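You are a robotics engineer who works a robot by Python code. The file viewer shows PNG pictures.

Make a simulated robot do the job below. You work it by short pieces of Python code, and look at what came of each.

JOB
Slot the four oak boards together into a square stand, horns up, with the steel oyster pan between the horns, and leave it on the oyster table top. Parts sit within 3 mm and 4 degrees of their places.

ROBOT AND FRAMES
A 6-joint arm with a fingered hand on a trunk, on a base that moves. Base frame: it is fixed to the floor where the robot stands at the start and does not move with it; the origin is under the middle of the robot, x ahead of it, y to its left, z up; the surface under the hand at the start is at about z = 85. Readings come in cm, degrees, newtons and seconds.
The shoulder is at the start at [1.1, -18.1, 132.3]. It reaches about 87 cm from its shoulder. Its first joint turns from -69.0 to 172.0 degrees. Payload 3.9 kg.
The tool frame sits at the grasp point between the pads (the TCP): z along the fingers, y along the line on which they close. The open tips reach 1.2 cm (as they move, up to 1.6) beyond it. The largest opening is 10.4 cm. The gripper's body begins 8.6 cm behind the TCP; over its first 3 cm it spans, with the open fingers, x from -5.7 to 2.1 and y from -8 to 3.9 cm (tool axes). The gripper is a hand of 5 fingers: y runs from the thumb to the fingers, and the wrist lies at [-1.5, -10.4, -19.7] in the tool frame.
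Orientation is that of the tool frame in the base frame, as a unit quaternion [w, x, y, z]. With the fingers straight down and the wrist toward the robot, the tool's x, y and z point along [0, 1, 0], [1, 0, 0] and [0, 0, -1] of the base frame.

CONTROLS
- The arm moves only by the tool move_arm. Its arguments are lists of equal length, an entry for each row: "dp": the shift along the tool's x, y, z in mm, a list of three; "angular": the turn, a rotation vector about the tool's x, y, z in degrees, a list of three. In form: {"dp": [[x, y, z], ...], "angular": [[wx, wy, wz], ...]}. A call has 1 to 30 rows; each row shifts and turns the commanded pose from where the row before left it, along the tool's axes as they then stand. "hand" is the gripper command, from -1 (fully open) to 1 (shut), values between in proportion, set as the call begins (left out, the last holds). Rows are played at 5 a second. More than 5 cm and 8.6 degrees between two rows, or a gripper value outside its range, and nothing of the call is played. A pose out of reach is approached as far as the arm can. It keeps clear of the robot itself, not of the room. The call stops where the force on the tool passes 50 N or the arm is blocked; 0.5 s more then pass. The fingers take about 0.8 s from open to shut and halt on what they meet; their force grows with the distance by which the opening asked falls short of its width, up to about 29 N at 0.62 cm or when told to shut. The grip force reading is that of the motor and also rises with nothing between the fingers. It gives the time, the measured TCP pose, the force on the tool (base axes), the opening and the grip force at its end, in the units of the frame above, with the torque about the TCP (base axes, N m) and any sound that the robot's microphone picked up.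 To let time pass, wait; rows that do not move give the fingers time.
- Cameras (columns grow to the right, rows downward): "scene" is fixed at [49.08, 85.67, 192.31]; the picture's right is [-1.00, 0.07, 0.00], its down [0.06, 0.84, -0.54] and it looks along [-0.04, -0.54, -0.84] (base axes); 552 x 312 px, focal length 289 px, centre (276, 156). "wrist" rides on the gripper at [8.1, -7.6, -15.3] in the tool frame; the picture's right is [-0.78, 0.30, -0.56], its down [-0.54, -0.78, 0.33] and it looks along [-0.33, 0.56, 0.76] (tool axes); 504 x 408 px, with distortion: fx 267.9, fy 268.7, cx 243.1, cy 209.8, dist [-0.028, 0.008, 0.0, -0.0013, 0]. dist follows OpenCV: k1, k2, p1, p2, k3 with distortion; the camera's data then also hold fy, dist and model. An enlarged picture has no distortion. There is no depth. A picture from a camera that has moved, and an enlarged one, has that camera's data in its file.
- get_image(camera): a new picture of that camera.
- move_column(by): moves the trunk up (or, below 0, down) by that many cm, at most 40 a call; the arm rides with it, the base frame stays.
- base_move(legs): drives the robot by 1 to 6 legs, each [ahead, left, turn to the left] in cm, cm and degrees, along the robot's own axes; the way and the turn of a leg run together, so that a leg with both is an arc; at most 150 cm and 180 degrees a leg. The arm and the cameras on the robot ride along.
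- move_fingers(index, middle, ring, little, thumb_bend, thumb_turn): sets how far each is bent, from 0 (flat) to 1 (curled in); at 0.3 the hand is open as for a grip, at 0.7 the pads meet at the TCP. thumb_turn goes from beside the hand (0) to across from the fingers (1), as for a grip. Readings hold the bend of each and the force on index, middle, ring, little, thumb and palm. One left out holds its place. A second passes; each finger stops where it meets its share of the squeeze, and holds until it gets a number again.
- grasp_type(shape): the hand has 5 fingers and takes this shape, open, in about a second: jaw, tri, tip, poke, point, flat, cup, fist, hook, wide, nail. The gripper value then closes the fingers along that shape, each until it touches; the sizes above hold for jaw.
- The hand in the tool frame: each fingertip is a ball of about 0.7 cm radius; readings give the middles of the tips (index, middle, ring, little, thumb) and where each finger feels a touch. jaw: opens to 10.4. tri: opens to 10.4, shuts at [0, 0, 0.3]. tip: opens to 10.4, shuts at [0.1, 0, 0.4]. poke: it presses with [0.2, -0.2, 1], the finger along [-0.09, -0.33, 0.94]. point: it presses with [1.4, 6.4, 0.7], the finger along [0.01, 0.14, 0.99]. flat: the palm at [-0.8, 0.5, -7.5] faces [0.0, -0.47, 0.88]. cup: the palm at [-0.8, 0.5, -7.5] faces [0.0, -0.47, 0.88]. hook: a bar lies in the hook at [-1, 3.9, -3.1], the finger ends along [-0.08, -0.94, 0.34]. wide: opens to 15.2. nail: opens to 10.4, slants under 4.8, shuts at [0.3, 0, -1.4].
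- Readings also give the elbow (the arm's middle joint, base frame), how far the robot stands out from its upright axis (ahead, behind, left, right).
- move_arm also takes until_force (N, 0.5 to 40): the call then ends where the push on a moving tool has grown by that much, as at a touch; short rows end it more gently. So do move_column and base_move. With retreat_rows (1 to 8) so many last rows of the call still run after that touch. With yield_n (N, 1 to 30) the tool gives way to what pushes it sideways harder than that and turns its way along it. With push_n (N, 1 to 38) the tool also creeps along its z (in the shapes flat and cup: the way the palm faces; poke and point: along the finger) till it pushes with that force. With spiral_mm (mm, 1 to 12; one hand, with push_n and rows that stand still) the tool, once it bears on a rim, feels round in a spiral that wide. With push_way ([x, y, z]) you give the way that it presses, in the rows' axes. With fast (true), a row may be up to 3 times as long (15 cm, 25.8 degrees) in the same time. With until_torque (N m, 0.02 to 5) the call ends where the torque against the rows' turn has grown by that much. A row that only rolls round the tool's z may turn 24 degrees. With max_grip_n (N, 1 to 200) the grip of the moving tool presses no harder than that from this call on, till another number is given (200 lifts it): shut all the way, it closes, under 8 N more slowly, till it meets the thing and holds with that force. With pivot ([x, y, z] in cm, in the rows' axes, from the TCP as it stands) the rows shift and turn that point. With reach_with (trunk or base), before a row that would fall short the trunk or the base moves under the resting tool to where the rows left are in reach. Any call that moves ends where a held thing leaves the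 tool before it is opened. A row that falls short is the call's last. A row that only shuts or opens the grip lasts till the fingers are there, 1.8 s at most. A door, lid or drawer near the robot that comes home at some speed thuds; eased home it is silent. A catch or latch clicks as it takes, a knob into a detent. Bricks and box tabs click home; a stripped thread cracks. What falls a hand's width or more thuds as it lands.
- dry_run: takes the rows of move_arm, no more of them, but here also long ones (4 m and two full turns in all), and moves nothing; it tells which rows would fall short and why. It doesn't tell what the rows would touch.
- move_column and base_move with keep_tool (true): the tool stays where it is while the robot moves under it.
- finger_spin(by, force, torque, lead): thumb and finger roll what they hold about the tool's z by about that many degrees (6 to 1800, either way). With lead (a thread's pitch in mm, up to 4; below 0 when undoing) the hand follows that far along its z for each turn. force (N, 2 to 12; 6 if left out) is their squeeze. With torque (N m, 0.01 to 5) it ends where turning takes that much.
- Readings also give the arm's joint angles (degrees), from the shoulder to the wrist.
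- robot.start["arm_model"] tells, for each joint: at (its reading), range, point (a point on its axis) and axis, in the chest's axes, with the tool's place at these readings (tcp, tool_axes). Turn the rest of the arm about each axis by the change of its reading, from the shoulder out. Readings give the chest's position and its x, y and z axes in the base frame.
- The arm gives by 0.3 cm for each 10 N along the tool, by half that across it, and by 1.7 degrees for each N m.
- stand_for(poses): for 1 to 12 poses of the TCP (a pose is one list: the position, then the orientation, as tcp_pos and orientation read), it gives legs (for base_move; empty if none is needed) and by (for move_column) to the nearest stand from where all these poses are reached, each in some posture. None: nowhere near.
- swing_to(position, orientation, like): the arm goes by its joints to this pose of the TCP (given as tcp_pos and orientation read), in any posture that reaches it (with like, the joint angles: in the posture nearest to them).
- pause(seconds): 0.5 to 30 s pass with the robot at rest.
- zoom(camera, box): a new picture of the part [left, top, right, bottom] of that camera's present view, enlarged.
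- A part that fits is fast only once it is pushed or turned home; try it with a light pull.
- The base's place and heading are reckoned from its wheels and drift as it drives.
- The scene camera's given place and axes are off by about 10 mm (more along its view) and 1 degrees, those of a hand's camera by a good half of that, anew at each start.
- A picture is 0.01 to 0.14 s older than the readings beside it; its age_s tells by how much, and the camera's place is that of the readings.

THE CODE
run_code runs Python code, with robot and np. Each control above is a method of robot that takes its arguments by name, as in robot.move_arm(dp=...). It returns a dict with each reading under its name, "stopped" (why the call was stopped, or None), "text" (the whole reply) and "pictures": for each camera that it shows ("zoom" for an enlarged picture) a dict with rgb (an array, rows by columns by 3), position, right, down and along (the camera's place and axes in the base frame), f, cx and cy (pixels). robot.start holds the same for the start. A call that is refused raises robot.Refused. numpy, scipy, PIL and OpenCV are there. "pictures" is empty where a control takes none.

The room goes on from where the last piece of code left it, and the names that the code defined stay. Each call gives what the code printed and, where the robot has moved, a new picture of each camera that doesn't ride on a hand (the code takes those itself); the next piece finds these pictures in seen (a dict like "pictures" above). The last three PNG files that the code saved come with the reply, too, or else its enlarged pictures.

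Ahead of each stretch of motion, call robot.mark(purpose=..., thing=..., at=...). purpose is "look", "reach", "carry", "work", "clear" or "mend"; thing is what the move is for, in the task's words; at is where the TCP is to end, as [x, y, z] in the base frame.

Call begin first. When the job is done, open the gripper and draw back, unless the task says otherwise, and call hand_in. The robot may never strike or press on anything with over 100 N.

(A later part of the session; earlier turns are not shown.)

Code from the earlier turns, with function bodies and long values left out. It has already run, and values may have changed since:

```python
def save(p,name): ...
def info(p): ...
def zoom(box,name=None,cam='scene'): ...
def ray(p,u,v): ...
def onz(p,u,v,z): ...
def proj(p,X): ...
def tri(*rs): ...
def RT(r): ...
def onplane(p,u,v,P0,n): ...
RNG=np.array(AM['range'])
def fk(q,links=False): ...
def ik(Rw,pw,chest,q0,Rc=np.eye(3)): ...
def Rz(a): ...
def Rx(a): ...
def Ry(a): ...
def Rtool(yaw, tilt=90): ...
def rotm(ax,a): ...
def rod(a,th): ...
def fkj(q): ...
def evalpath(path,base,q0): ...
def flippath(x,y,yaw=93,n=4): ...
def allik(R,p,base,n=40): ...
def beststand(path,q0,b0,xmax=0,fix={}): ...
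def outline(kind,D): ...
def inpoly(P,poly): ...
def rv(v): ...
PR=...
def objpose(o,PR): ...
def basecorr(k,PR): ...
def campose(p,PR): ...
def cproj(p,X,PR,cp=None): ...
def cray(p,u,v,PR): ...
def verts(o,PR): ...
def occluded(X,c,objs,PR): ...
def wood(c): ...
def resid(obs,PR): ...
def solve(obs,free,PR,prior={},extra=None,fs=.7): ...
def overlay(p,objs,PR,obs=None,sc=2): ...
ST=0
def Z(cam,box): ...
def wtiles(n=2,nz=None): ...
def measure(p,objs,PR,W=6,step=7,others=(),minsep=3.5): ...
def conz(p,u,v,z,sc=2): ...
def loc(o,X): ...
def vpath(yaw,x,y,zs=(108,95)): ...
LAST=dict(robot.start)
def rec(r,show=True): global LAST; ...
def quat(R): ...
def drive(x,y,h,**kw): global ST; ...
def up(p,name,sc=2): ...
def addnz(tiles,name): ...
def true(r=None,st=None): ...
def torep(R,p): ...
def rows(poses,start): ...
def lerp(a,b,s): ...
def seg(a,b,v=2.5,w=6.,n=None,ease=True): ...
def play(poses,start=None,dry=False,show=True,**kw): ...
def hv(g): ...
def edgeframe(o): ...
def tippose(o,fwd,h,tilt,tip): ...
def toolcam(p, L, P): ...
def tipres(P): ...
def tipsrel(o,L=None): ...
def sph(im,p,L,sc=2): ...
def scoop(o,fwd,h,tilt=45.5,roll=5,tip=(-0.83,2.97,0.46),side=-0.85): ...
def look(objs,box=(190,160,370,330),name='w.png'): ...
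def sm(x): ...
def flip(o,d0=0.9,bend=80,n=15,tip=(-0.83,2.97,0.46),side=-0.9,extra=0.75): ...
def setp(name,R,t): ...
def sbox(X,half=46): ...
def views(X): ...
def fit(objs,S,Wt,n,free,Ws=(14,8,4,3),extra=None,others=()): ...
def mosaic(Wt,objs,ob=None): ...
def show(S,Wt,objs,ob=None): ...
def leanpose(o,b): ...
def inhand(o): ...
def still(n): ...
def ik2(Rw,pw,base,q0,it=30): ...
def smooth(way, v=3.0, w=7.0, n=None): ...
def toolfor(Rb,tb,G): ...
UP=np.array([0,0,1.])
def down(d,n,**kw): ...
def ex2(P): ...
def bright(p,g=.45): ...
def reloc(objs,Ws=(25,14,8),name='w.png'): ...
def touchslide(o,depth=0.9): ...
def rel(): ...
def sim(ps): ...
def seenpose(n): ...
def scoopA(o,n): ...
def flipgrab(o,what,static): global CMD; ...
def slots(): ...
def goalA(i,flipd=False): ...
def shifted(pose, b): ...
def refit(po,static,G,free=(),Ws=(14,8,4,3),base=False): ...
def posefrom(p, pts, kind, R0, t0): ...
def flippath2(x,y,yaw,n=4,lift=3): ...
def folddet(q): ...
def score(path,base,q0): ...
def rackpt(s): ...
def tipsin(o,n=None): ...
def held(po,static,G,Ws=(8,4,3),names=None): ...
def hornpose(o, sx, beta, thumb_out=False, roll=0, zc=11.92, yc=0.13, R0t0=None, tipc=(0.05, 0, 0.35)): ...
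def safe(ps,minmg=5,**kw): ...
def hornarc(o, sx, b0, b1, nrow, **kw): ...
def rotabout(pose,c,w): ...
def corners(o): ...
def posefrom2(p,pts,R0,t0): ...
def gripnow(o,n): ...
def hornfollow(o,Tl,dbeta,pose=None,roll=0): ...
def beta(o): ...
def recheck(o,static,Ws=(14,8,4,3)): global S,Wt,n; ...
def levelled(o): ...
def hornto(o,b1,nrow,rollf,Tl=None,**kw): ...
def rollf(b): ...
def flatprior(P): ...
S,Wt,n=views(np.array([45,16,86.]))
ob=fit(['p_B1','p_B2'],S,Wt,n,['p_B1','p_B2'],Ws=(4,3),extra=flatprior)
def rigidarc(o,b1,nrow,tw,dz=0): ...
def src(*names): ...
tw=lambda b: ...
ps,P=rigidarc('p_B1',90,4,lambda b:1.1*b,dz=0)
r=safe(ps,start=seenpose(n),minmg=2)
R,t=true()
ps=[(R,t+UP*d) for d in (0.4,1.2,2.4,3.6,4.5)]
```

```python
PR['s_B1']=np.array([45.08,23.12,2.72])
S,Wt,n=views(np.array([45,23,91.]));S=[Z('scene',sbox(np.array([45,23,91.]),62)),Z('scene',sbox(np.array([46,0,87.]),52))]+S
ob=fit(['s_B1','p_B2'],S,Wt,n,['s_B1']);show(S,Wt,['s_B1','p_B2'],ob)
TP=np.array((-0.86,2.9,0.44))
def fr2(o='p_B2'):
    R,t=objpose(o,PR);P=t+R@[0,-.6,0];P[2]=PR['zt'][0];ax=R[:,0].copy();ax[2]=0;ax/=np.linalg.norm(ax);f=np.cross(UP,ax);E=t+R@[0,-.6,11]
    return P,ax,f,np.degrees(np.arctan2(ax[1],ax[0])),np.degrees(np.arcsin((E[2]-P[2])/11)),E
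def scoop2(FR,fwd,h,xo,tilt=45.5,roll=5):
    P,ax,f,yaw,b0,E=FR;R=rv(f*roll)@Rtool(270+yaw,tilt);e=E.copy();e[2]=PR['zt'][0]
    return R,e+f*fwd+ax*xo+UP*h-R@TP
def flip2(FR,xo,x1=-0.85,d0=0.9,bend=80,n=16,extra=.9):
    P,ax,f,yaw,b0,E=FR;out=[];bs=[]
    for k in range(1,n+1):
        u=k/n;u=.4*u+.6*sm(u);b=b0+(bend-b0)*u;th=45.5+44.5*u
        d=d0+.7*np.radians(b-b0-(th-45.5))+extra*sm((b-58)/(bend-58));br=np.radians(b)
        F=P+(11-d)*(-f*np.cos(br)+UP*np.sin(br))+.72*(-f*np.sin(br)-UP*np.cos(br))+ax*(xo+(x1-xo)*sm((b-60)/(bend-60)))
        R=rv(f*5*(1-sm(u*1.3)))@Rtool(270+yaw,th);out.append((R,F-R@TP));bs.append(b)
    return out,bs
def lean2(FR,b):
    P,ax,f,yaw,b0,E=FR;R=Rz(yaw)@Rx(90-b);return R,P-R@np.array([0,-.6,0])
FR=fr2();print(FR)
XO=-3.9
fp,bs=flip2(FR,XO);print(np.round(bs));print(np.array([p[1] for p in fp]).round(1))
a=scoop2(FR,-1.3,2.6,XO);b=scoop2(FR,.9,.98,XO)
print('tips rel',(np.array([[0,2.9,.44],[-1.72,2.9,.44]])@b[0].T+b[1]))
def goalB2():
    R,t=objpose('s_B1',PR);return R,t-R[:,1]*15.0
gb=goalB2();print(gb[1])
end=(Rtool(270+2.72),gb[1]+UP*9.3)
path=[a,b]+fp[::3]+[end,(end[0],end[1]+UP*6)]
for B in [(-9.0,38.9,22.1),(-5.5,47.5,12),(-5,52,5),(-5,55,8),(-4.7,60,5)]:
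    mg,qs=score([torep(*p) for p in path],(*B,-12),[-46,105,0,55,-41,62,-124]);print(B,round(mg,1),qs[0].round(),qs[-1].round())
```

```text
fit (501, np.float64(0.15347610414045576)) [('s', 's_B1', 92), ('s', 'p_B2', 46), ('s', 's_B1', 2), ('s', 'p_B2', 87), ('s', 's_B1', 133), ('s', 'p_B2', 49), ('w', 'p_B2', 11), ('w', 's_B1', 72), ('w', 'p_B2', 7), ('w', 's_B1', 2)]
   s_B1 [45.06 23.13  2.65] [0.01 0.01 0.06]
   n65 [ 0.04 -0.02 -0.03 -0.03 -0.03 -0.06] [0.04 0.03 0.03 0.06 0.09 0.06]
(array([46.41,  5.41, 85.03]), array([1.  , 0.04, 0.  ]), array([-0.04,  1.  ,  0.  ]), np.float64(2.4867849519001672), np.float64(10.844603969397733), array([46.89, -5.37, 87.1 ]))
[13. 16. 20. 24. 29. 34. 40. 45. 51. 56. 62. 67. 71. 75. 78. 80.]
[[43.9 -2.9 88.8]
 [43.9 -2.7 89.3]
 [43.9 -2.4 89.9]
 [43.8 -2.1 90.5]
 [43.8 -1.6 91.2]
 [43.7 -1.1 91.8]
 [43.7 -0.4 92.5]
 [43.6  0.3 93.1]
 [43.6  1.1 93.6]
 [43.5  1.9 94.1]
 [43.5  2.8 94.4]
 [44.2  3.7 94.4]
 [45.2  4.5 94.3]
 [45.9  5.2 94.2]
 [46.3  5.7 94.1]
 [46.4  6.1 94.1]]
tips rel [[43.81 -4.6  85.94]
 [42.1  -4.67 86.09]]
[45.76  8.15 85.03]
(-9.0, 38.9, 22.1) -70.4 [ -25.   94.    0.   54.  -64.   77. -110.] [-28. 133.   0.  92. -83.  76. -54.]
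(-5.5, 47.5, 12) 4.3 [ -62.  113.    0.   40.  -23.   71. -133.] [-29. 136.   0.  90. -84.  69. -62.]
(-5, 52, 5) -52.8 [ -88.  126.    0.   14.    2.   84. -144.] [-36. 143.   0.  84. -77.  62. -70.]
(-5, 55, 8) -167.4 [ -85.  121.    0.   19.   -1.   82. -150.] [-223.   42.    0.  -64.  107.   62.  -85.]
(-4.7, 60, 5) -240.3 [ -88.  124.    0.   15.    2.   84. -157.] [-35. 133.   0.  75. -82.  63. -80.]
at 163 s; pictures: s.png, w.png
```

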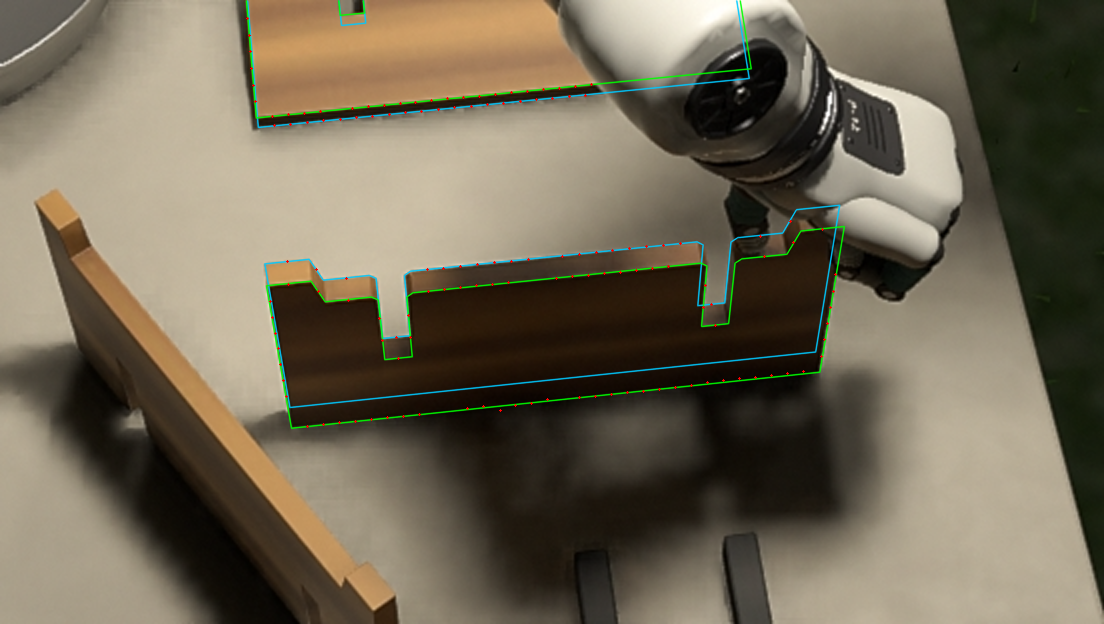

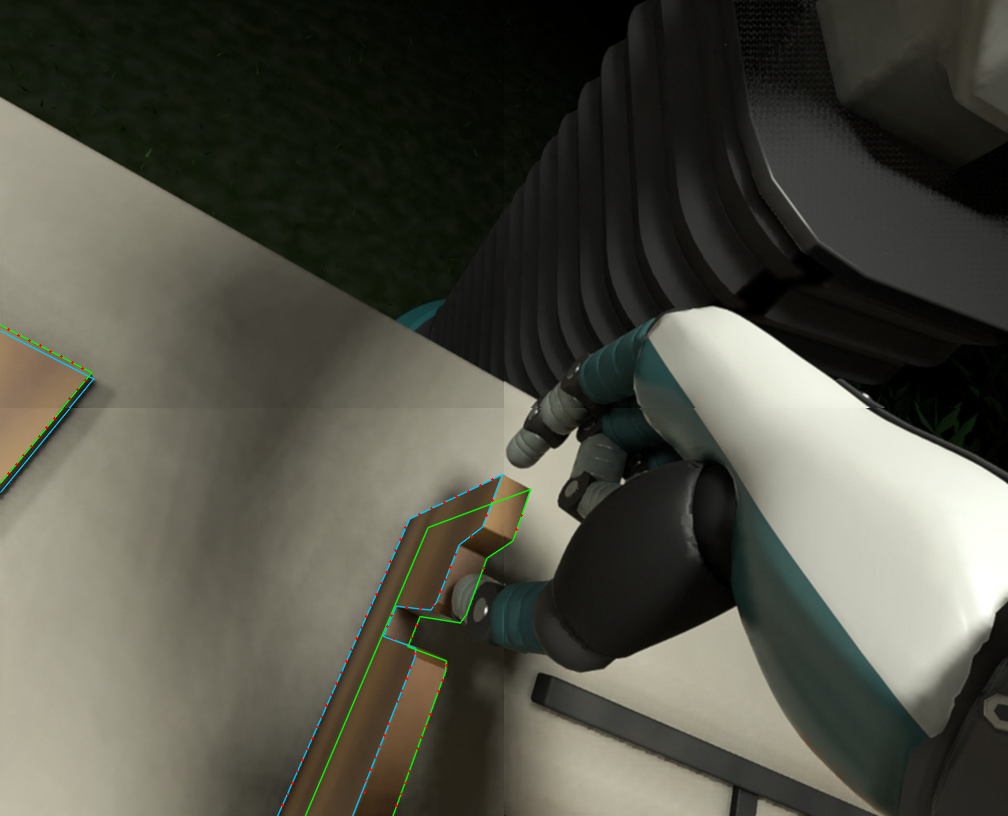

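```python
rp=[torep(*p) for p in path]
res=[]
for bx in(-3.5,-6):
  for by in (41,44,47,50):
    for h in (4,8,12,16,20):
        mg,qs=score(rp,(bx,by,h,-12),[-46,105,0,55,-41,62,-124]);res.append((round(mg,1),bx,by,h,qs[0].round().tolist(),qs[-1].round().tolist()))
res.sort(reverse=True)
for x in res[:10]: print(x)
print(RNG)
```

```text
(np.float64(11.8), -3.5, 47, 12, [-51.0, 109.0, 0.0, 47.0, -35.0, 70.0, -128.0], [-26.0, 134.0, 0.0, 95.0, -87.0, 71.0, -59.0])
(np.float64(6.4), -6, 41, 16, [-39.0, 104.0, 0.0, 57.0, -49.0, 70.0, -115.0], [-29.0, 139.0, 0.0, 95.0, -80.0, 71.0, -54.0])
(np.float64(6.1), -3.5, 44, 12, [-44.0, 107.0, 0.0, 55.0, -43.0, 68.0, -121.0], [-28.0, 140.0, 0.0, 97.0, -82.0, 69.0, -55.0])
(np.float64(3.6), -6, 47, 12, [-62.0, 114.0, 0.0, 40.0, -23.0, 71.0, -133.0], [-31.0, 137.0, 0.0, 90.0, -82.0, 68.0, -62.0])
(np.float64(3.5), -6, 44, 12, [-55.0, 113.0, 0.0, 49.0, -31.0, 68.0, -126.0], [-32.0, 142.0, 0.0, 91.0, -78.0, 67.0, -59.0])
(np.float64(3.2), -3.5, 47, 8, [-59.0, 116.0, 0.0, 46.0, -26.0, 69.0, -131.0], [-31.0, 143.0, 0.0, 93.0, -80.0, 65.0, -60.0])
(np.float64(0.3), -3.5, 41, 12, [-40.0, 107.0, 0.0, 62.0, -49.0, 67.0, -114.0], [-30.0, 145.0, 0.0, 98.0, -78.0, 67.0, -53.0])
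(np.float64(-1.6), -6, 41, 12, [-49.0, 113.0, 0.0, 56.0, -36.0, 65.0, -119.0], [-33.0, 148.0, 0.0, 93.0, -74.0, 65.0, -57.0])
(np.float64(-1.8), -6, 44, 16, [-45.0, 105.0, 0.0, 50.0, -42.0, 70.0, -123.0], [-27.0, 134.0, 0.0, 94.0, -85.0, 73.0, -57.0])
(np.float64(-2.0), -3.5, 50, 12, [-61.0, 111.0, 0.0, 38.0, -24.0, 73.0, -136.0], [-24.0, 128.0, 0.0, 93.0, -91.0, 74.0, -63.0])
[[ -66.  170.]
 [ -23.  147.]
 [   0.    0.]
 [   2.  144.]
 [-164.  164.]
 [-115.  115.]
 [-172.  172.]]
at 163 s; pictures: none, as the robot has not moved
```

```python
R,t=true();up1=(R,t+UP*6.0)
for B in [(-4,46,12.5),(-4,46.5,12),(-4,45.5,13)]:
    p0=shifted(up1,B)
    pre=scoop2(FR,-2.2,4.5,XO)
    mid=(lerp(p0,pre,.5)[0],np.array([40,9,103.]));mid2=(lerp(p0,pre,.87)[0],np.array([43.5,-3.5,97.5]))
    tr=smooth([p0,mid,mid2,pre],v=3,w=7)
    q0=sim([up1])[1][-1]
    mg,qs=score([torep(*p) for p in tr+path],(*B,-12),q0);print(B,p0[1],len(tr),round(mg,1))
print(np.array(qs).round(0))
```

```text
(-4, 46, 12.5) [ 31.31  22.2  103.09] 18 6.0
(-4, 46.5, 12) [ 31.54  22.07 103.09] 18 6.6
(-4, 45.5, 13) [ 31.08  22.34 103.09] 18 -2.7
[[ -20.  140.    0.  115.  -47.   77.   21.]
 [ -19.  137.    0.  113.  -50.   79.   17.]
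 [ -18.  134.    0.  111.  -53.   81.   12.]
 [ -16.  130.    0.  109.  -57.   83.    6.]
 [ -14.  126.    0.  107.  -61.   85.   -1.]
 [ -12.  121.    0.  104.  -65.   88.   -9.]
 [  -9.  115.    0.  100.  -70.   91.  -17.]
 [  -5.  110.    0.   97.  -74.   94.  -27.]
 [  -1.  104.    0.   92.  -79.   98.  -38.]
 [   5.   97.    0.   87.  -86.  102.  -49.]
 [  10.   90.    0.   80.  -93.  106.  -62.]
 [   8.   90.    0.   73.  -92.  102.  -75.]
 [  -2.   95.    0.   67.  -83.   94.  -86.]
 [ -13.   99.    0.   61.  -73.   87.  -97.]
 [ -22.  102.    0.   57.  -64.   82. -106.]
 [ -31.  104.    0.   53.  -56.   78. -113.]
 [ -38.  105.    0.   50.  -48.   75. -120.]
 [ -44.  107.    0.   48.  -42.   73. -125.]
 [ -47.  107.    0.   50.  -40.   70. -125.]
 [ -47.  107.    0.   56.  -42.   66. -121.]
 [ -44.  106.    0.   57.  -46.   66. -119.]
 [ -30.  103.    0.   65.  -66.   69. -106.]
 [ -13.   98.    0.   78.  -90.   77.  -90.]
 [ -14.  103.    0.   89.  -98.   78.  -75.]
 [ -29.  123.    0.   92.  -91.   67.  -61.]
 [ -37.  134.    0.   92.  -88.   64.  -54.]
 [ -36.  136.    0.   95.  -87.   64.  -51.]
 [ -27.  135.    0.   96.  -86.   71.  -57.]]
at 163 s; pictures: none, as the robot has not moved
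```

```python
def after(pose,b):
    x,y,h=LAST['robot x, y, heading'];R,p=torep(*pose);Rr=Rz(b[2]-h);R2,p2=Rr@R,Rr@(p-[x,y,0])+[b[0],b[1],0]
    Rb,tb=basecorr(ST,PR);return Rb@R2,Rb@p2+tb
B=(-4,46.5,12);p0=after(up1,B);print(p0[1]);q0=sim([up1])[1][-1]
best=[]
for s1,s2 in((.3,.7),(.4,.8),(.5,.87),(.6,.9)):
  for mx in (34,37,40):
    mid=(lerp(p0,pre,s1)[0],np.array([mx,8,101.5]));mid2=(lerp(p0,pre,s2)[0],np.array([(mx+2*43.7)/3,-3.5,96.]))
    tr=smooth([p0,mid,mid2,pre],v=3,w=7)
    mg,qs=score([torep(*p) for p in tr],(*B,-12),q0);print(s1,s2,mx,len(tr),round(mg,1),np.array(qs)[:,1].min().round(),np.array(qs)[:,0].max().round())
```

```text
[ 34.46  23.1  103.09]
0.3 0.7 34 21 -88.5 90.0 8.0
0.3 0.7 37 22 -24.5 85.0 14.0
0.3 0.7 40 22 7.1 100.0 -11.0
0.4 0.8 34 21 -124.5 79.0 20.0
0.4 0.8 37 21 -41.8 82.0 18.0
0.4 0.8 40 21 6.9 96.0 -3.0
0.5 0.87 34 21 -153.2 92.0 8.0
0.5 0.87 37 21 -55.2 88.0 12.0
0.5 0.87 40 21 -2.8 90.0 6.0
0.6 0.9 34 22 -167.9 92.0 10.0
0.6 0.9 37 21 -69.5 90.0 10.0
0.6 0.9 40 21 -14.4 87.0 12.0
at 163 s; pictures: none, as the robot has not moved
```

```python
R,t=true()
ps=[(R,t+UP*d) for d in (0.5,1.6,3.2,4.9,6.0)]
robot.mark(purpose='clear',thing='rise clear of the standing oak board',at=ps[-1][1].round(1).tolist())
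r=safe(ps,minmg=1);assert not r['stopped']
robot.mark(purpose='mend',thing='reach for the second fallen oak board',at=pre[1].round(1).tolist())
r=rec(robot.grasp_type(shape='tri'))
r=drive(*B);assert not r['stopped']
ob,n=reloc(['s_B1','p_B2'])
p0=true()
for mx in (41,42.5):
    mid=(lerp(p0,pre,.27)[0],np.array([mx,8,101.5]));mid2=(lerp(p0,pre,.7)[0],np.array([43.3,-3.5,96.5]))
    tr=smooth([p0,mid,mid2,pre],v=3.2,w=7.5);mg,qs=sim(tr);print(mx,len(tr),mg,np.array(qs)[:,1].min(),play(tr,dry=True)[:60])
print(np.array([p[1] for p in tr]).round(1))
```

```text
{'t': 164.1, 'stopped': None, 'tcp_pos': [33.41, 22.88, 102.86], 'ft_force': [0.2, 0.8, 0.5], 'torque': [0.02, -0.01, 0.0], 'finger_gap': 4.44, 'grasp_force': 0.1, 'finger forces': [0.1, 0.1, 0.0, 0.0, 0.1, 0.0], 'joint angles': [-26.9, 142.5, 0.0, 105.1, -35.4, 76.7, 31.3]}
{'t': 165.0, 'stopped': None, 'tcp_pos': [33.42, 22.9, 102.86], 'ft_force': [-0.1, 0.0, -0.7], 'torque': [-0.04, 0.0, -0.02], 'finger_gap': 9.29, 'grasp_force': 0.0, 'finger forces': [0.0, 0.0, 0.0, 0.0, 0.1, 0.1], 'joint angles': [-26.9, 142.6, 0.0, 105.1, -35.3, 76.8, 31.3]}
{'t': 167.1, 'stopped': None, 'tcp_pos': [34.89, 23.02, 102.92], 'ft_force': [0.3, 0.1, -0.4], 'torque': [-0.01, 0.04, -0.02], 'finger_gap': 9.49, 'grasp_force': 0.0, 'finger forces': [0.0, 0.1, 0.1, 0.0, 0.0, 0.0], 'joint angles': [-26.9, 142.5, 0.0, 105.1, -35.4, 76.8, 31.4]}
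base [-4.08, 46.73, 12.0]
fit (85, np.float64(0.17781145550078747)) [('w', 's_B1', 74), ('w', 'p_B2', 11)]
   b10 [-0.29  0.22 -0.04] [0.1  0.09 0.14]
   n66 [ 0.    0.   -0.08 -0.05  0.01 -0.  ] [0.08 0.08 0.04 0.07 0.12 0.12]
41 21 7.542412054425485 104.85102891502346 every row is in reach
fingertips at the last pose, as now be
42.5 22 7.075280218742245 104.84974026393436 every row is in reach
fingertips at the last pose, as now be
[[ 35.5  21.9 102.9]
 [ 36.5  20.3 102.9]
 [ 37.6  18.5 102.8]
 [ 38.9  16.5 102.6]
 [ 40.1  14.5 102.4]
 [ 41.1  12.4 102.2]
 [ 42.   10.3 101.9]
 [ 42.5   8.2 101.5]
 [ 42.7   6.2 101.1]
 [ 42.8   4.2 100.6]
 [ 42.9   2.2  99.8]
 [ 43.    0.4  99.1]
 [ 43.1  -1.2  98.2]
 [ 43.2  -2.5  97.4]
 [ 43.3  -3.5  96.6]
 [ 43.4  -4.1  95.8]
 [ 43.5  -4.7  95. ]
 [ 43.7  -5.2  94.2]
 [ 43.8  -5.5  93.5]
 [ 43.9  -5.8  92.9]
 [ 44.   -5.9  92.3]
 [ 44.1  -5.9  91.8]]
at 171 s; pictures: scene, w.png
```

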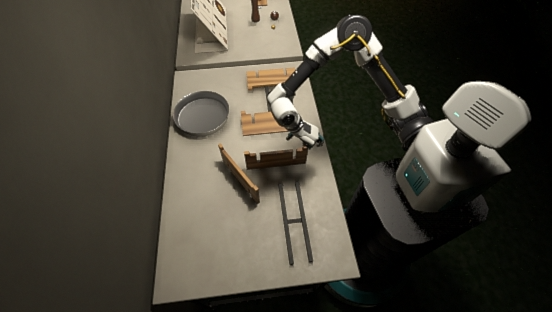

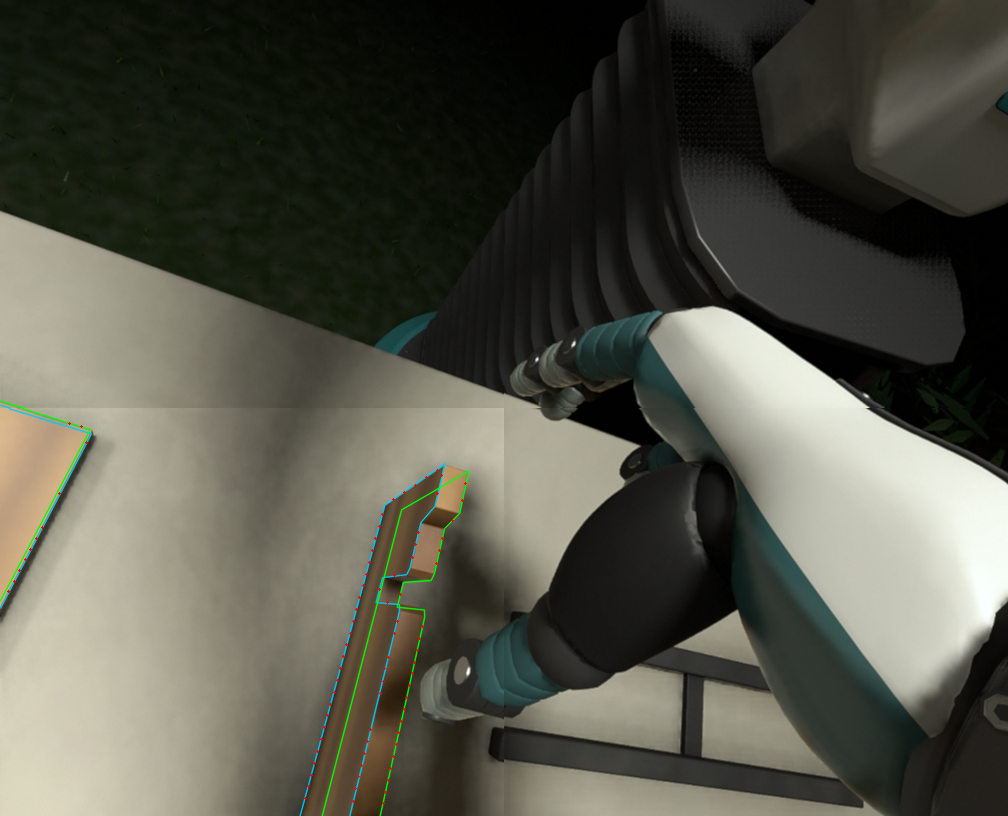

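```python
mid=(lerp(p0,pre,.27)[0],np.array([41,8,101.5]));mid2=(lerp(p0,pre,.7)[0],np.array([43.3,-3.5,96.5]))
pre=scoop2(FR,-1.8,3.6,XO)
tr=smooth([p0,mid,mid2,pre],v=3.2,w=7.5)
robot.mark(purpose='mend',thing='reach under the edge of the fallen oak board',at=pre[1].round(1).tolist())
r=safe(tr,hand=hv(4.3),max_grip_n=12)
S,Wt,n=views(np.array([45,-3,88.]));S=[Z('scene',sbox(np.array([45,0,88.]),50))]+S
ob=fit(['p_B2','s_B1'],S,Wt,n,[]);show(S,Wt,['p_B2','s_B1'],ob)
print(r['fingertips']);R,t=seenpose(n);print(np.array(r['fingertips'])@R.T+t)
```

```text
{'t': 177.0, 'stopped': None, 'tcp_pos': [44.29, -5.6, 90.91], 'ft_force': [-0.2, 0.3, 0.6], 'torque': [0.03, -0.04, 0.0], 'finger_gap': 4.35, 'grasp_force': 0.1, 'finger forces': [0.0, 0.0, 0.1, 0.0, 0.1, 0.0], 'joint angles': [-51.7, 109.7, 0.0, 46.4, -34.5, 71.0, -128.5]}
Traceback (most recent call last):
  File "code103", line 7, in <module>
    ob=fit(['p_B2','s_B1'],S,Wt,n,[]);show(S,Wt,['p_B2','s_B1'],ob)
  File "code27", line 11, in fit
    res=solve(ob,free+([n] if (W<5 and n) else []),PR,PRI,fs=max(.7,W/4),extra=extra)
  File "code12", line 101, in solve
    sz=[len(PR[k]) for k in free];x0=np.concatenate([PR[k] for k in free])
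                                     ~~~~~~~~~~~~~~^^^^^^^^^^^^^^^^^^^^^^^
ValueError: need at least one array to concatenate
at 177 s; pictures: scene, 548_zoom.png, 549_zoom.png, 550_zoom.png
```

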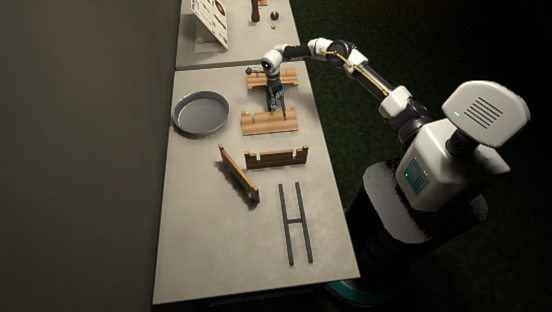

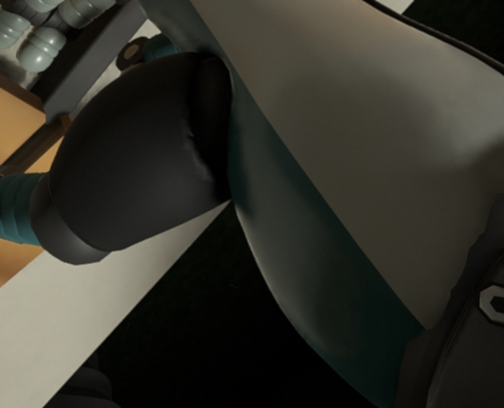

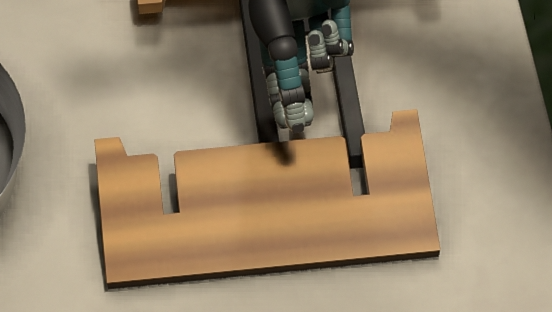

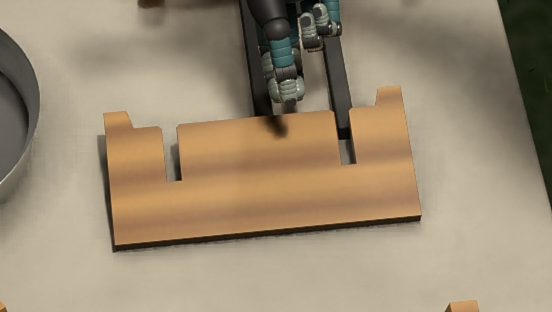

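```python
ob=fit(['p_B2','s_B1'],S,Wt,n,['p_B2']);show(S,Wt,['p_B2','s_B1'],ob)
print(r['fingertips']);R,t=seenpose(n);print(np.array(r['fingertips'])@R.T+t);FR=fr2();print(FR)
p=S[0]
for x in (38.4,39.9,45.4,46.9):
    print(x,cproj(p,np.array([[x+.3,-8,86.8]]),PR))
```

```text
fit (454, np.float64(0.08857623278063897)) [('s', 'p_B2', 141), ('s', 's_B1', 1), ('s', 'p_B2', 157), ('w', 'p_B2', 63), ('w', 'p_B2', 74), ('w', 'p_B2', 18)]
   p_B2 [46.38  5.62 85.63 79.33  1.83  2.28] [0.01 0.04 0.06 0.11 0.06 0.12]
   n67 [ 0.08 -0.03  0.04 -0.01 -0.11 -0.1 ] [0.03 0.04 0.05 0.1  0.09 0.09]
[[0.94, 2.93, 0.37], [-0.89, 2.95, 0.36], [-2.45, -0.6, -5.47], [-3.64, -0.83, -6.23], [0.05, -3.0, 0.25]]
[[44.92 -7.19 88.55]
 [43.1  -7.29 88.7 ]
 [42.19 -8.88 95.46]
 [41.09 -9.3  96.26]
 [44.22 -3.06 92.85]]
(array([46.39,  5.51, 85.03]), array([1.  , 0.05, 0.  ]), array([-0.05,  1.  ,  0.  ]), np.float64(2.6902167470129337), np.float64(10.691231358373063), array([46.89, -5.29, 87.07]))
38.4 [[345.14  96.56]]
39.9 [[328.28  97.54]]
45.4 [[266.33 101.12]]
46.9 [[249.4 102.1]]
at 177 s; pictures: s.png, w.png
```

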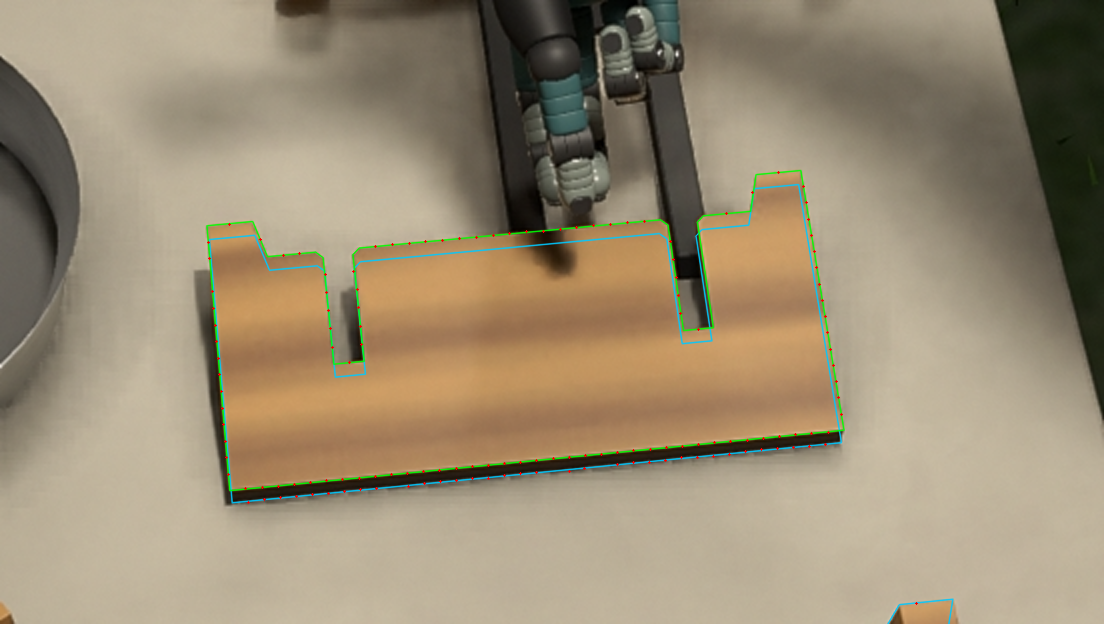

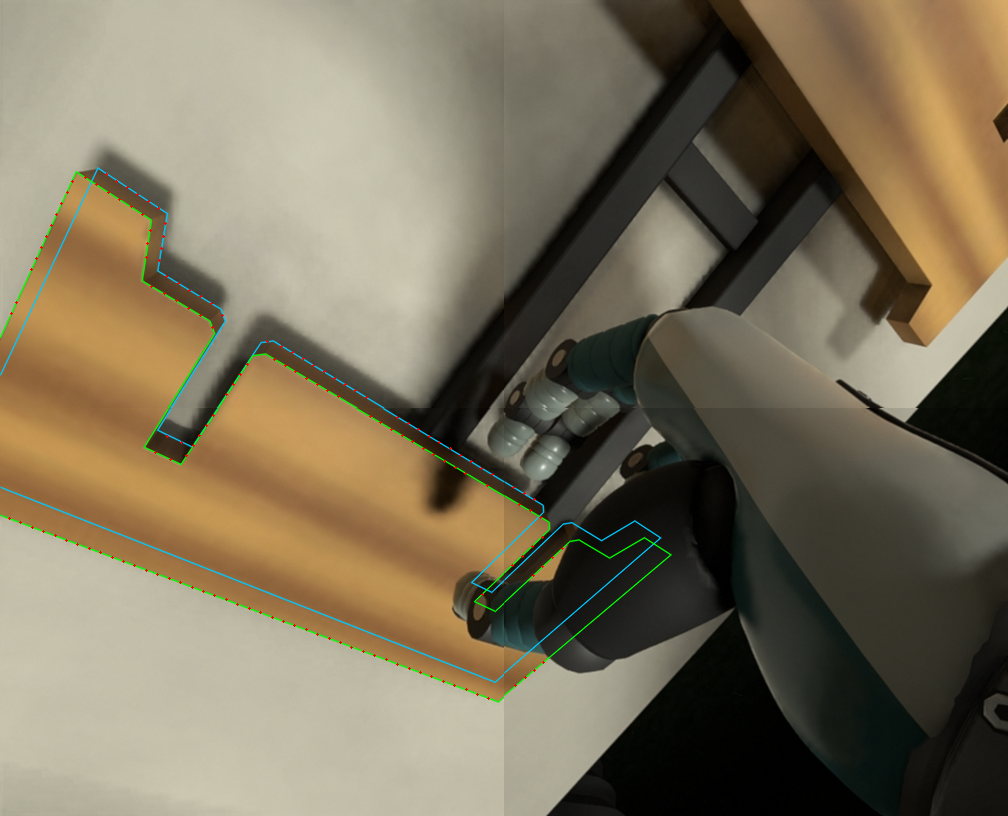

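```python
XO=-4.8
cur=seenpose(n)
key=[(-1.6,2.9),(-1.35,2.1),(-1.15,1.5),(-.9,1.15),(-.5,1.05),(-.1,1.03),(.3,1.03),(.6,1.03),(.9,1.03)]
ps=[scoop2(FR,d,h,XO+(.35 if i==0 else 0)) for i,(d,h) in enumerate(key)]
robot.mark(purpose='mend',thing='reach under the edge of the fallen oak board',at=ps[-1][1].round(1).tolist())
r=safe(ps,start=cur,until_force=4);print(r.get('touch'))
recheck('p_B2',['s_B1']);print(tipsin('p_B2',n)[:2])
```

```text
{'t': 179.7, 'stopped': None, 'tcp_pos': [43.19, -3.02, 88.21], 'ft_force': [-0.2, -0.7, -0.4], 'torque': [-0.02, 0.0, -0.04], 'finger_gap': 4.35, 'grasp_force': 0.1, 'finger forces': [0.0, 0.1, 0.1, 0.0, 0.1, 0.0], 'joint angles': [-48.1, 107.2, 0.0, 55.1, -40.7, 65.7, -122.6]}
None
fit (495, np.float64(0.10208312041869849)) [('s', 'p_B2', 112), ('s', 's_B1', 47), ('s', 'p_B2', 151), ('s', 's_B1', 2), ('w', 'p_B2', 116), ('w', 'p_B2', 45), ('w', 'p_B2', 22)]
   p_B2 [46.38  5.59 85.6  79.34  1.84  2.25] [0.01 0.04 0.06 0.12 0.06 0.13]
   n68 [ 0.13 -0.01  0.05 -0.01 -0.11 -0.07] [0.03 0.04 0.05 0.1  0.1  0.08]
beta 10.647650224823575 slope 0.0 pivot [[59.37  6.09 85.01]
 [33.4   4.87 85.  ]]
[[-2.98 -1.61  9.93]
 [-3.49  3.39  6.65]]
[[-2.98 -1.61  9.93]
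 [-4.81 -1.46  9.97]]
at 180 s; pictures: scene, s.png, w.png
```

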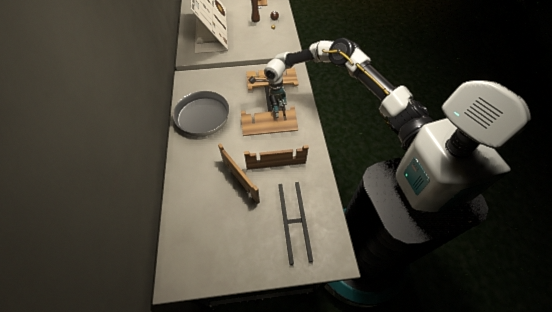

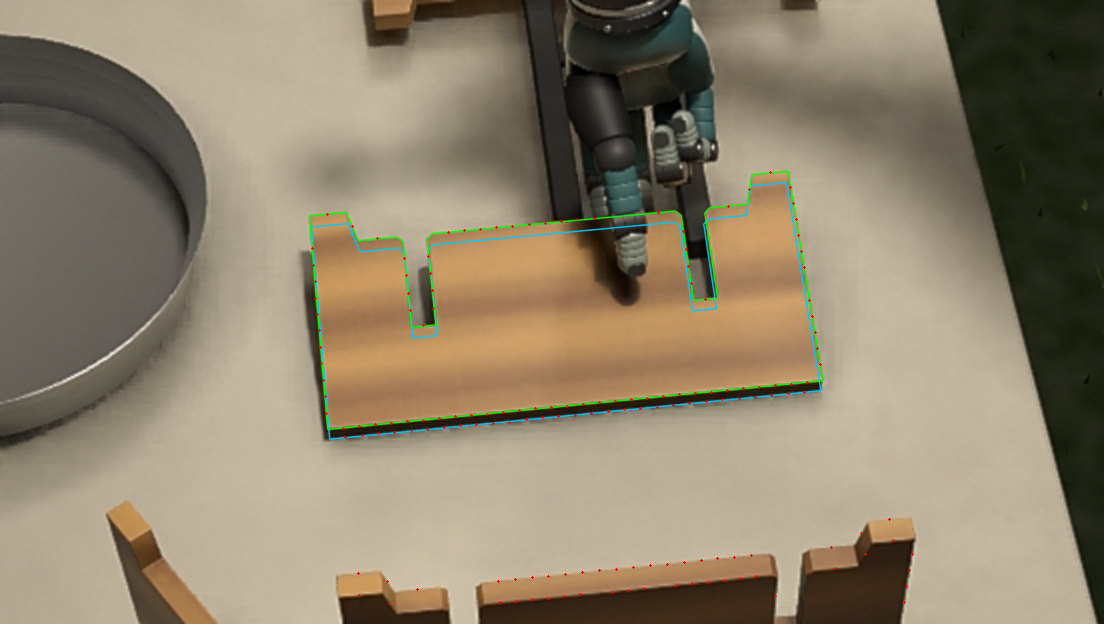

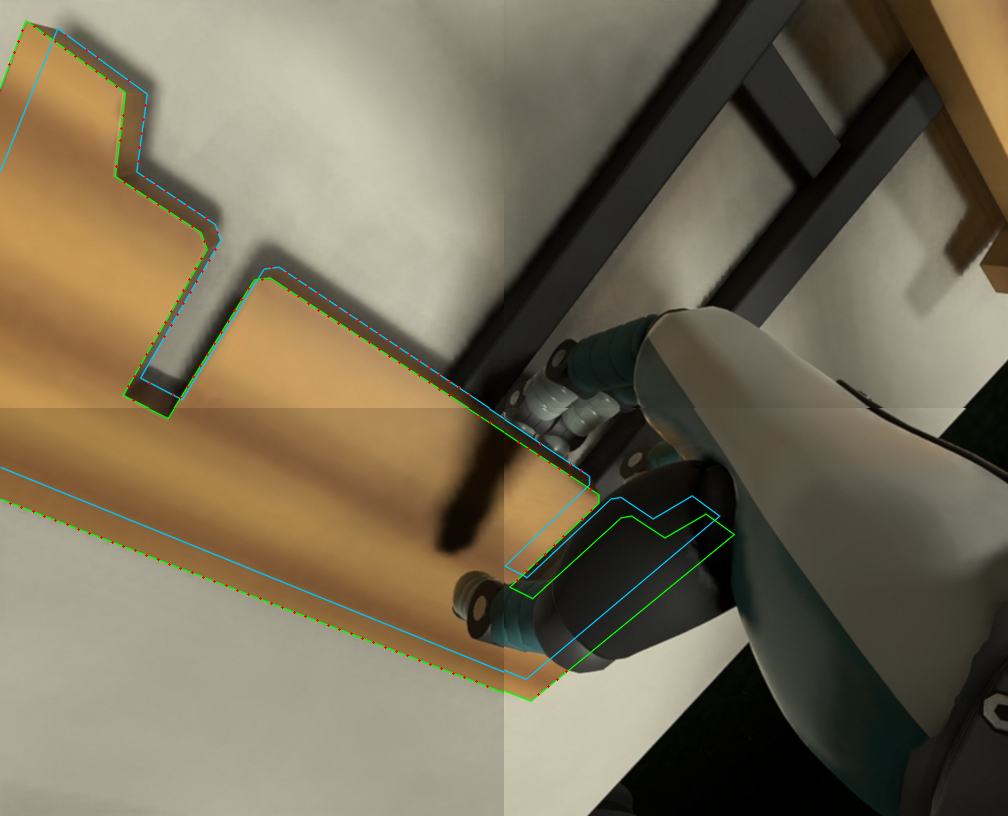

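```python
FR=fr2();fp,bs=flip2(FR,XO,x1=-.86,d0=1.08,extra=.8,n=17);print(np.round(bs))
k=10
robot.mark(purpose='mend',thing='tip the fallen oak board upright',at=fp[-1][1].round(1).tolist())
r=safe(fp[:k],start=seenpose(n));print(r.get('touch'))
setp('p_B2',*lean2(FR,bs[k-1]));print('expected',PR['p_B2']);recheck('p_B2',['s_B1'],Ws=(20,14,8,4,3));print(tipsin('p_B2',n)[:2])
```

```text
[13. 15. 19. 23. 27. 32. 37. 43. 48. 53. 58. 63. 68. 72. 75. 78. 80.]
Traceback (most recent call last):
  File "code106", line 4, in <module>
    r=safe(fp[:k],start=seenpose(n));print(r.get('touch'))
  File "code68", line 7, in safe
    assert t.startswith('every row') and mg>minmg,(t,mg,np.array(qs).round(0))
           ^^^^^^^^^^^^^^^^^^^^^^^^^^^^^^^^^^^^^^
AssertionError: ('every row is in reach\nfingertips at the last pose, as now bent (base frame): [[44.0, -1.3, 92.5], [42.2, -1.4, 92.5], [40.6, 0.2, 99.2], [39.5, 0.1, 99.9], [42.9, 4.2, 94.3]]', np.float64(1.3187957784135735), array([[ -45.,  107.,    0.,   55.,  -44.,   66., -121.],
       [ -42.,  106.,    0.,   57.,  -49.,   67., -118.],
       [ -37.,  105.,    0.,   60.,  -56.,   67., -114.],
       [ -32.,  104.,    0.,   63.,  -63.,   68., -109.],
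       [ -27.,  102.,    0.,   67.,  -71.,   70., -104.],
       [ -21.,  100.,    0.,   71.,  -80.,   72.,  -99.],
       [ -15.,   98.,    0.,   75.,  -88.,   76.,  -94.],
       [  -9.,   95.,    0.,   79.,  -96.,   80.,  -89.],
       [  -6.,   94.,    0.,   84., -102.,   84.,  -85.],
       [  -8.,   97.,    0.,   87., -103.,   82.,  -80.]]))
at 180 s; pictures: scene
```

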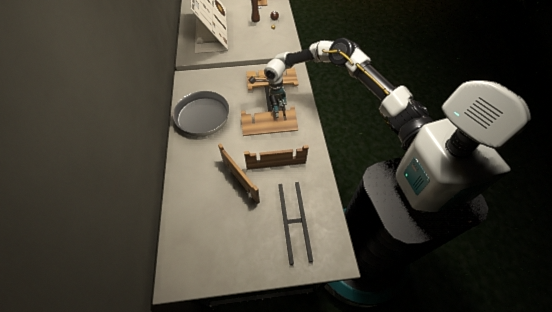

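```python
def flip2(FR,xo,x1=-0.86,d0=1.08,bend=80,n=17,extra=.8,g=lambda u:u,dy=lambda u:0.,b1=60):
    P,ax,f,yaw,b0,E=FR;out=[];bs=[]
    for k in range(1,n+1):
        u=k/n;u=.4*u+.6*sm(u);b=b0+(bend-b0)*u;th=45.5+44.5*g(u)
        d=d0+.7*np.radians(b-b0-(th-45.5))+extra*sm((b-58)/(bend-58));br=np.radians(b)
        F=P+(11-d)*(-f*np.cos(br)+UP*np.sin(br))+.72*(-f*np.sin(br)-UP*np.cos(br))+ax*(xo+(x1-xo)*sm((b-b1)/(bend-b1)))
        R=rv(f*(5*(1-sm(u*1.3))+dy(u)))@Rtool(270+yaw,th);out.append((R,F-R@TP));bs.append(b)
    return out,bs
for nm,g,dy in [('slow',lambda u:u**1.4,lambda u:0),('fast',lambda u:u**.7,lambda u:0),('roll+',lambda u:u,lambda u:4*np.sin(np.pi*u)),('roll-',lambda u:u,lambda u:-3*np.sin(np.pi*u)),('fast roll+',lambda u:u**.8,lambda u:3*np.sin(np.pi*u))]:
    fp,bs=flip2(FR,XO,g=g,dy=dy);mg,qs=sim(fp);print(nm,round(mg,1),np.array(qs)[:,1].round(),np.round([folddet(q) for q in qs],1).min())
```

```text
slow -8.3 [107. 106. 105. 104. 102. 100.  97.  91.  93.  90.  93. 105. 115. 122. 128. 131. 133.] -1.5
fast 10.0 [106. 106. 105. 104. 103. 101. 100. 100. 101. 103. 107. 112. 119. 125. 129. 132. 133.] 5.0
roll+ 13.3 [107. 107. 107. 107. 107. 106. 106. 106. 107. 108. 110. 113. 119. 125. 129. 132. 133.] 10.3
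roll- -36.3 [106. 105. 103. 101.  97.  91.  98.  89. 106.  99.  97. 104. 115. 123. 128. 132. 133.] -2.2
fast roll+ 13.3 [107. 107. 106. 106. 106. 106. 106. 106. 107. 108. 110. 114. 120. 126. 130. 132. 133.] 9.8
at 180 s; pictures: none, as the robot has not moved
```

```python
KW=dict(g=lambda u:u**.75,dy=lambda u:1.2*np.sin(np.pi*u))
fp,bs=flip2(FR,XO,**KW);print(sim(fp)[0])
k=10
robot.mark(purpose='mend',thing='tip the fallen oak board upright',at=fp[-1][1].round(1).tolist())
r=safe(fp[:k],start=seenpose(n));print(r.get('touch'))
setp('p_B2',*lean2(FR,bs[k-1]));print('expected',PR['p_B2']);recheck('p_B2',['s_B1'],Ws=(20,14,8,4,3));print(tipsin('p_B2',n)[:2])
```

```text
13.29788884279927
{'t': 182.9, 'stopped': None, 'tcp_pos': [42.94, 1.43, 93.76], 'ft_force': [0.3, 0.3, 1.2], 'torque': [0.0, -0.02, -0.02], 'finger_gap': 4.42, 'grasp_force': 0.1, 'finger forces': [0.0, 0.0, 0.0, 0.0, 0.1, 0.1], 'joint angles': [-18.3, 106.6, 0.0, 88.6, -96.9, 75.0, -74.8]}
None
expected [46.36  5.96 85.39 36.83  0.86  2.58]
fit (173, np.float64(0.1052450465328576)) [('s', 'p_B2', 44), ('s', 's_B1', 42), ('s', 'p_B2', 53), ('s', 's_B1', 2), ('w', 'p_B2', 12), ('w', 'p_B2', 19), ('w', 'p_B2', 1)]
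   p_B2 [46.93  8.67 85.59 51.56 -2.78 -4.26] [0.03 0.07 0.1  0.82 0.19 0.3 ]
   n69 [-0.04 -0.07  0.04 -0.06  0.06  0.04] [0.07 0.07 0.08 0.12 0.11 0.11]
beta 38.380301400571284 slope 0.011 pivot [[59.85  7.19 85.26]
 [33.95  9.4  84.98]]
[[-2.39 -0.62 12.35]
 [-3.96  4.05  8.94]]
[[-2.39 -0.62 12.35]
 [-4.2  -0.72 12.6 ]]
at 183 s; pictures: scene, s.png, w.png
```

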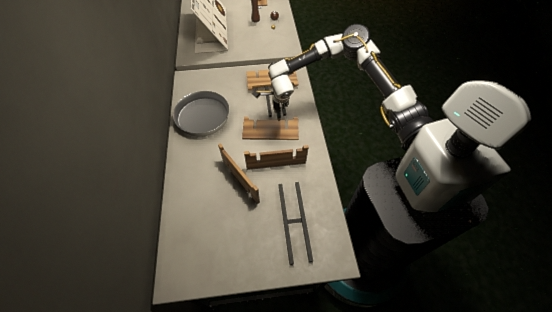

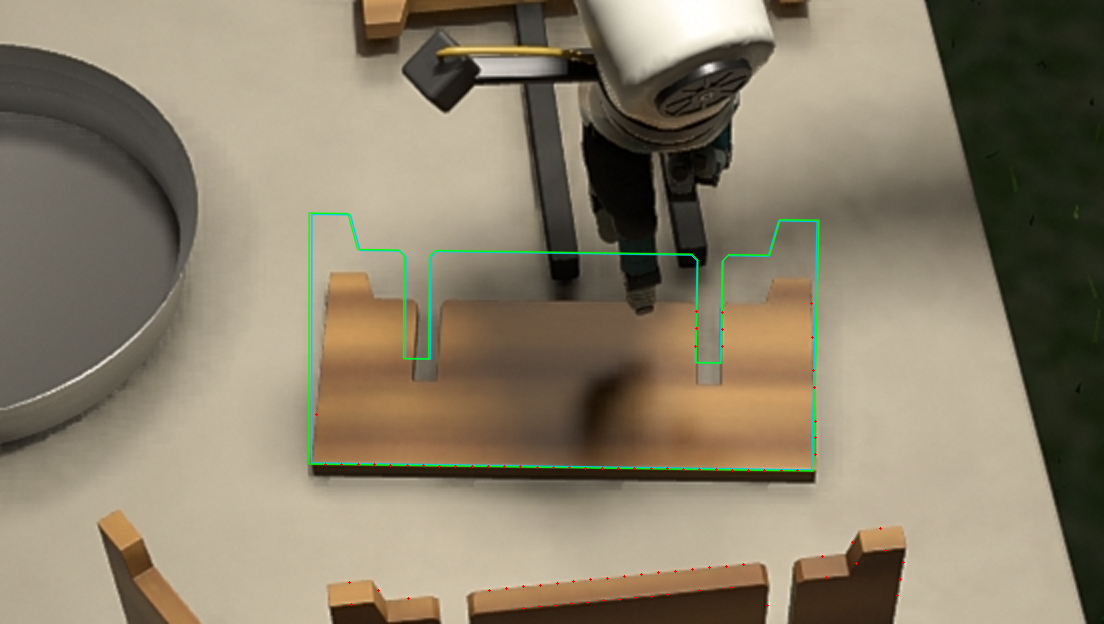

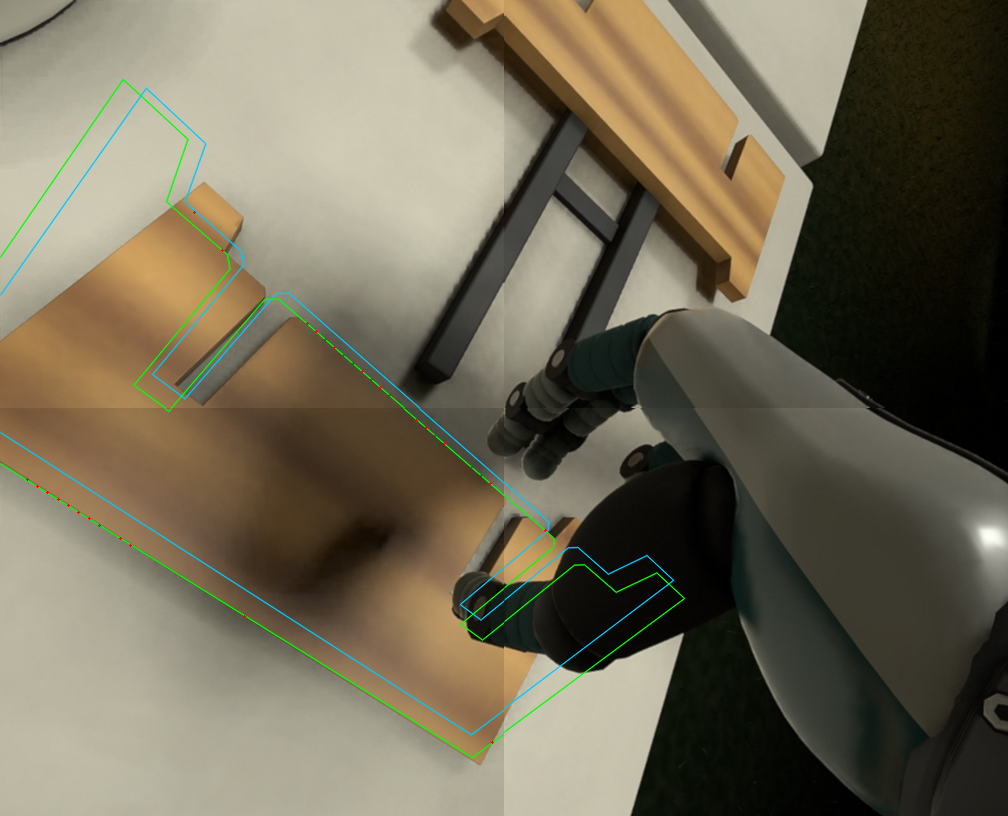

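```python
print(LAST['text'][:400])
setp('p_B2',Rz(-4.9)@Rx(90),np.array([46.9,9.0,85.63]))
recheck('p_B2',['s_B1'],Ws=(25,20,14,8,4,3));print(PR['p_B2'],corners('p_B2'))
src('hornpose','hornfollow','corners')
```

```text
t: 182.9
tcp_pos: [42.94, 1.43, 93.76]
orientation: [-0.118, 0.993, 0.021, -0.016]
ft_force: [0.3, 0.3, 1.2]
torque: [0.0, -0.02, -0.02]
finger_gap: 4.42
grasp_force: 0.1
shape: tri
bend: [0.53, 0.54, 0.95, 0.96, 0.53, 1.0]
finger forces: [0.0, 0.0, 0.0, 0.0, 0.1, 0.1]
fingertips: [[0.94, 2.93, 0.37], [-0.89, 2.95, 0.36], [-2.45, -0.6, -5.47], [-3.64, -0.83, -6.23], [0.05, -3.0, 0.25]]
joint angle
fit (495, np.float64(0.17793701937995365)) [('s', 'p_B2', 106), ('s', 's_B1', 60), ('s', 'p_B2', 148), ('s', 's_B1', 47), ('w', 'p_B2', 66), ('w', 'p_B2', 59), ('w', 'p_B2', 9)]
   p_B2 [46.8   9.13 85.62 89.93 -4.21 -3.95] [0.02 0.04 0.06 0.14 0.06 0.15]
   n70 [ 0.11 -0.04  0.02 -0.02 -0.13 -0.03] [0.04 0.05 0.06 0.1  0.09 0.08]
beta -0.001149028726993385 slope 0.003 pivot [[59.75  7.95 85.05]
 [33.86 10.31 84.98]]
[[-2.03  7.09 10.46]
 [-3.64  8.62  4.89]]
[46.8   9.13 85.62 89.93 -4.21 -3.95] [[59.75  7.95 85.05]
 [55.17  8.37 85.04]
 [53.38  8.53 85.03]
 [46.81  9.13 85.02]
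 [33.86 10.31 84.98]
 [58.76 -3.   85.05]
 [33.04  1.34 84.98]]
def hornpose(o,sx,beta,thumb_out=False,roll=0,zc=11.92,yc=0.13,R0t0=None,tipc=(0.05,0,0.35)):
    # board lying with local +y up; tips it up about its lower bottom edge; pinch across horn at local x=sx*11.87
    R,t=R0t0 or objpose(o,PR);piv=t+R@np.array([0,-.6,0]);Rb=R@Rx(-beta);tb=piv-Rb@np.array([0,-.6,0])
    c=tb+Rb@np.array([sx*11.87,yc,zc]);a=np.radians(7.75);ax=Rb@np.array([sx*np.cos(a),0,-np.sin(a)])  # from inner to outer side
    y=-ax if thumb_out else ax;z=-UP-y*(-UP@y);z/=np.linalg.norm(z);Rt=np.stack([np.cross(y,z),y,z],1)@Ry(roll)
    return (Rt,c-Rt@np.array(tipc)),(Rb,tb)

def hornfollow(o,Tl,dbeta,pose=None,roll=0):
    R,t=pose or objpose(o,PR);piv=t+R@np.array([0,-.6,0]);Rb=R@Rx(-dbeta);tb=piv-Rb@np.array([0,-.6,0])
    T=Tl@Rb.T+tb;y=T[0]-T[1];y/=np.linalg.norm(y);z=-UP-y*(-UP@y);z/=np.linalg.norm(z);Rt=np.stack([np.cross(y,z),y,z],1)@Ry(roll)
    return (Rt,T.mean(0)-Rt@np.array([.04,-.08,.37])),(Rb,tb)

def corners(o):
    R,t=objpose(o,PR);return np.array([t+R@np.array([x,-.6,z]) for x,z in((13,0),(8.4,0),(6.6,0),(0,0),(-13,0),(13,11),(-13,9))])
at 183 s; pictures: s.png, w.png
```

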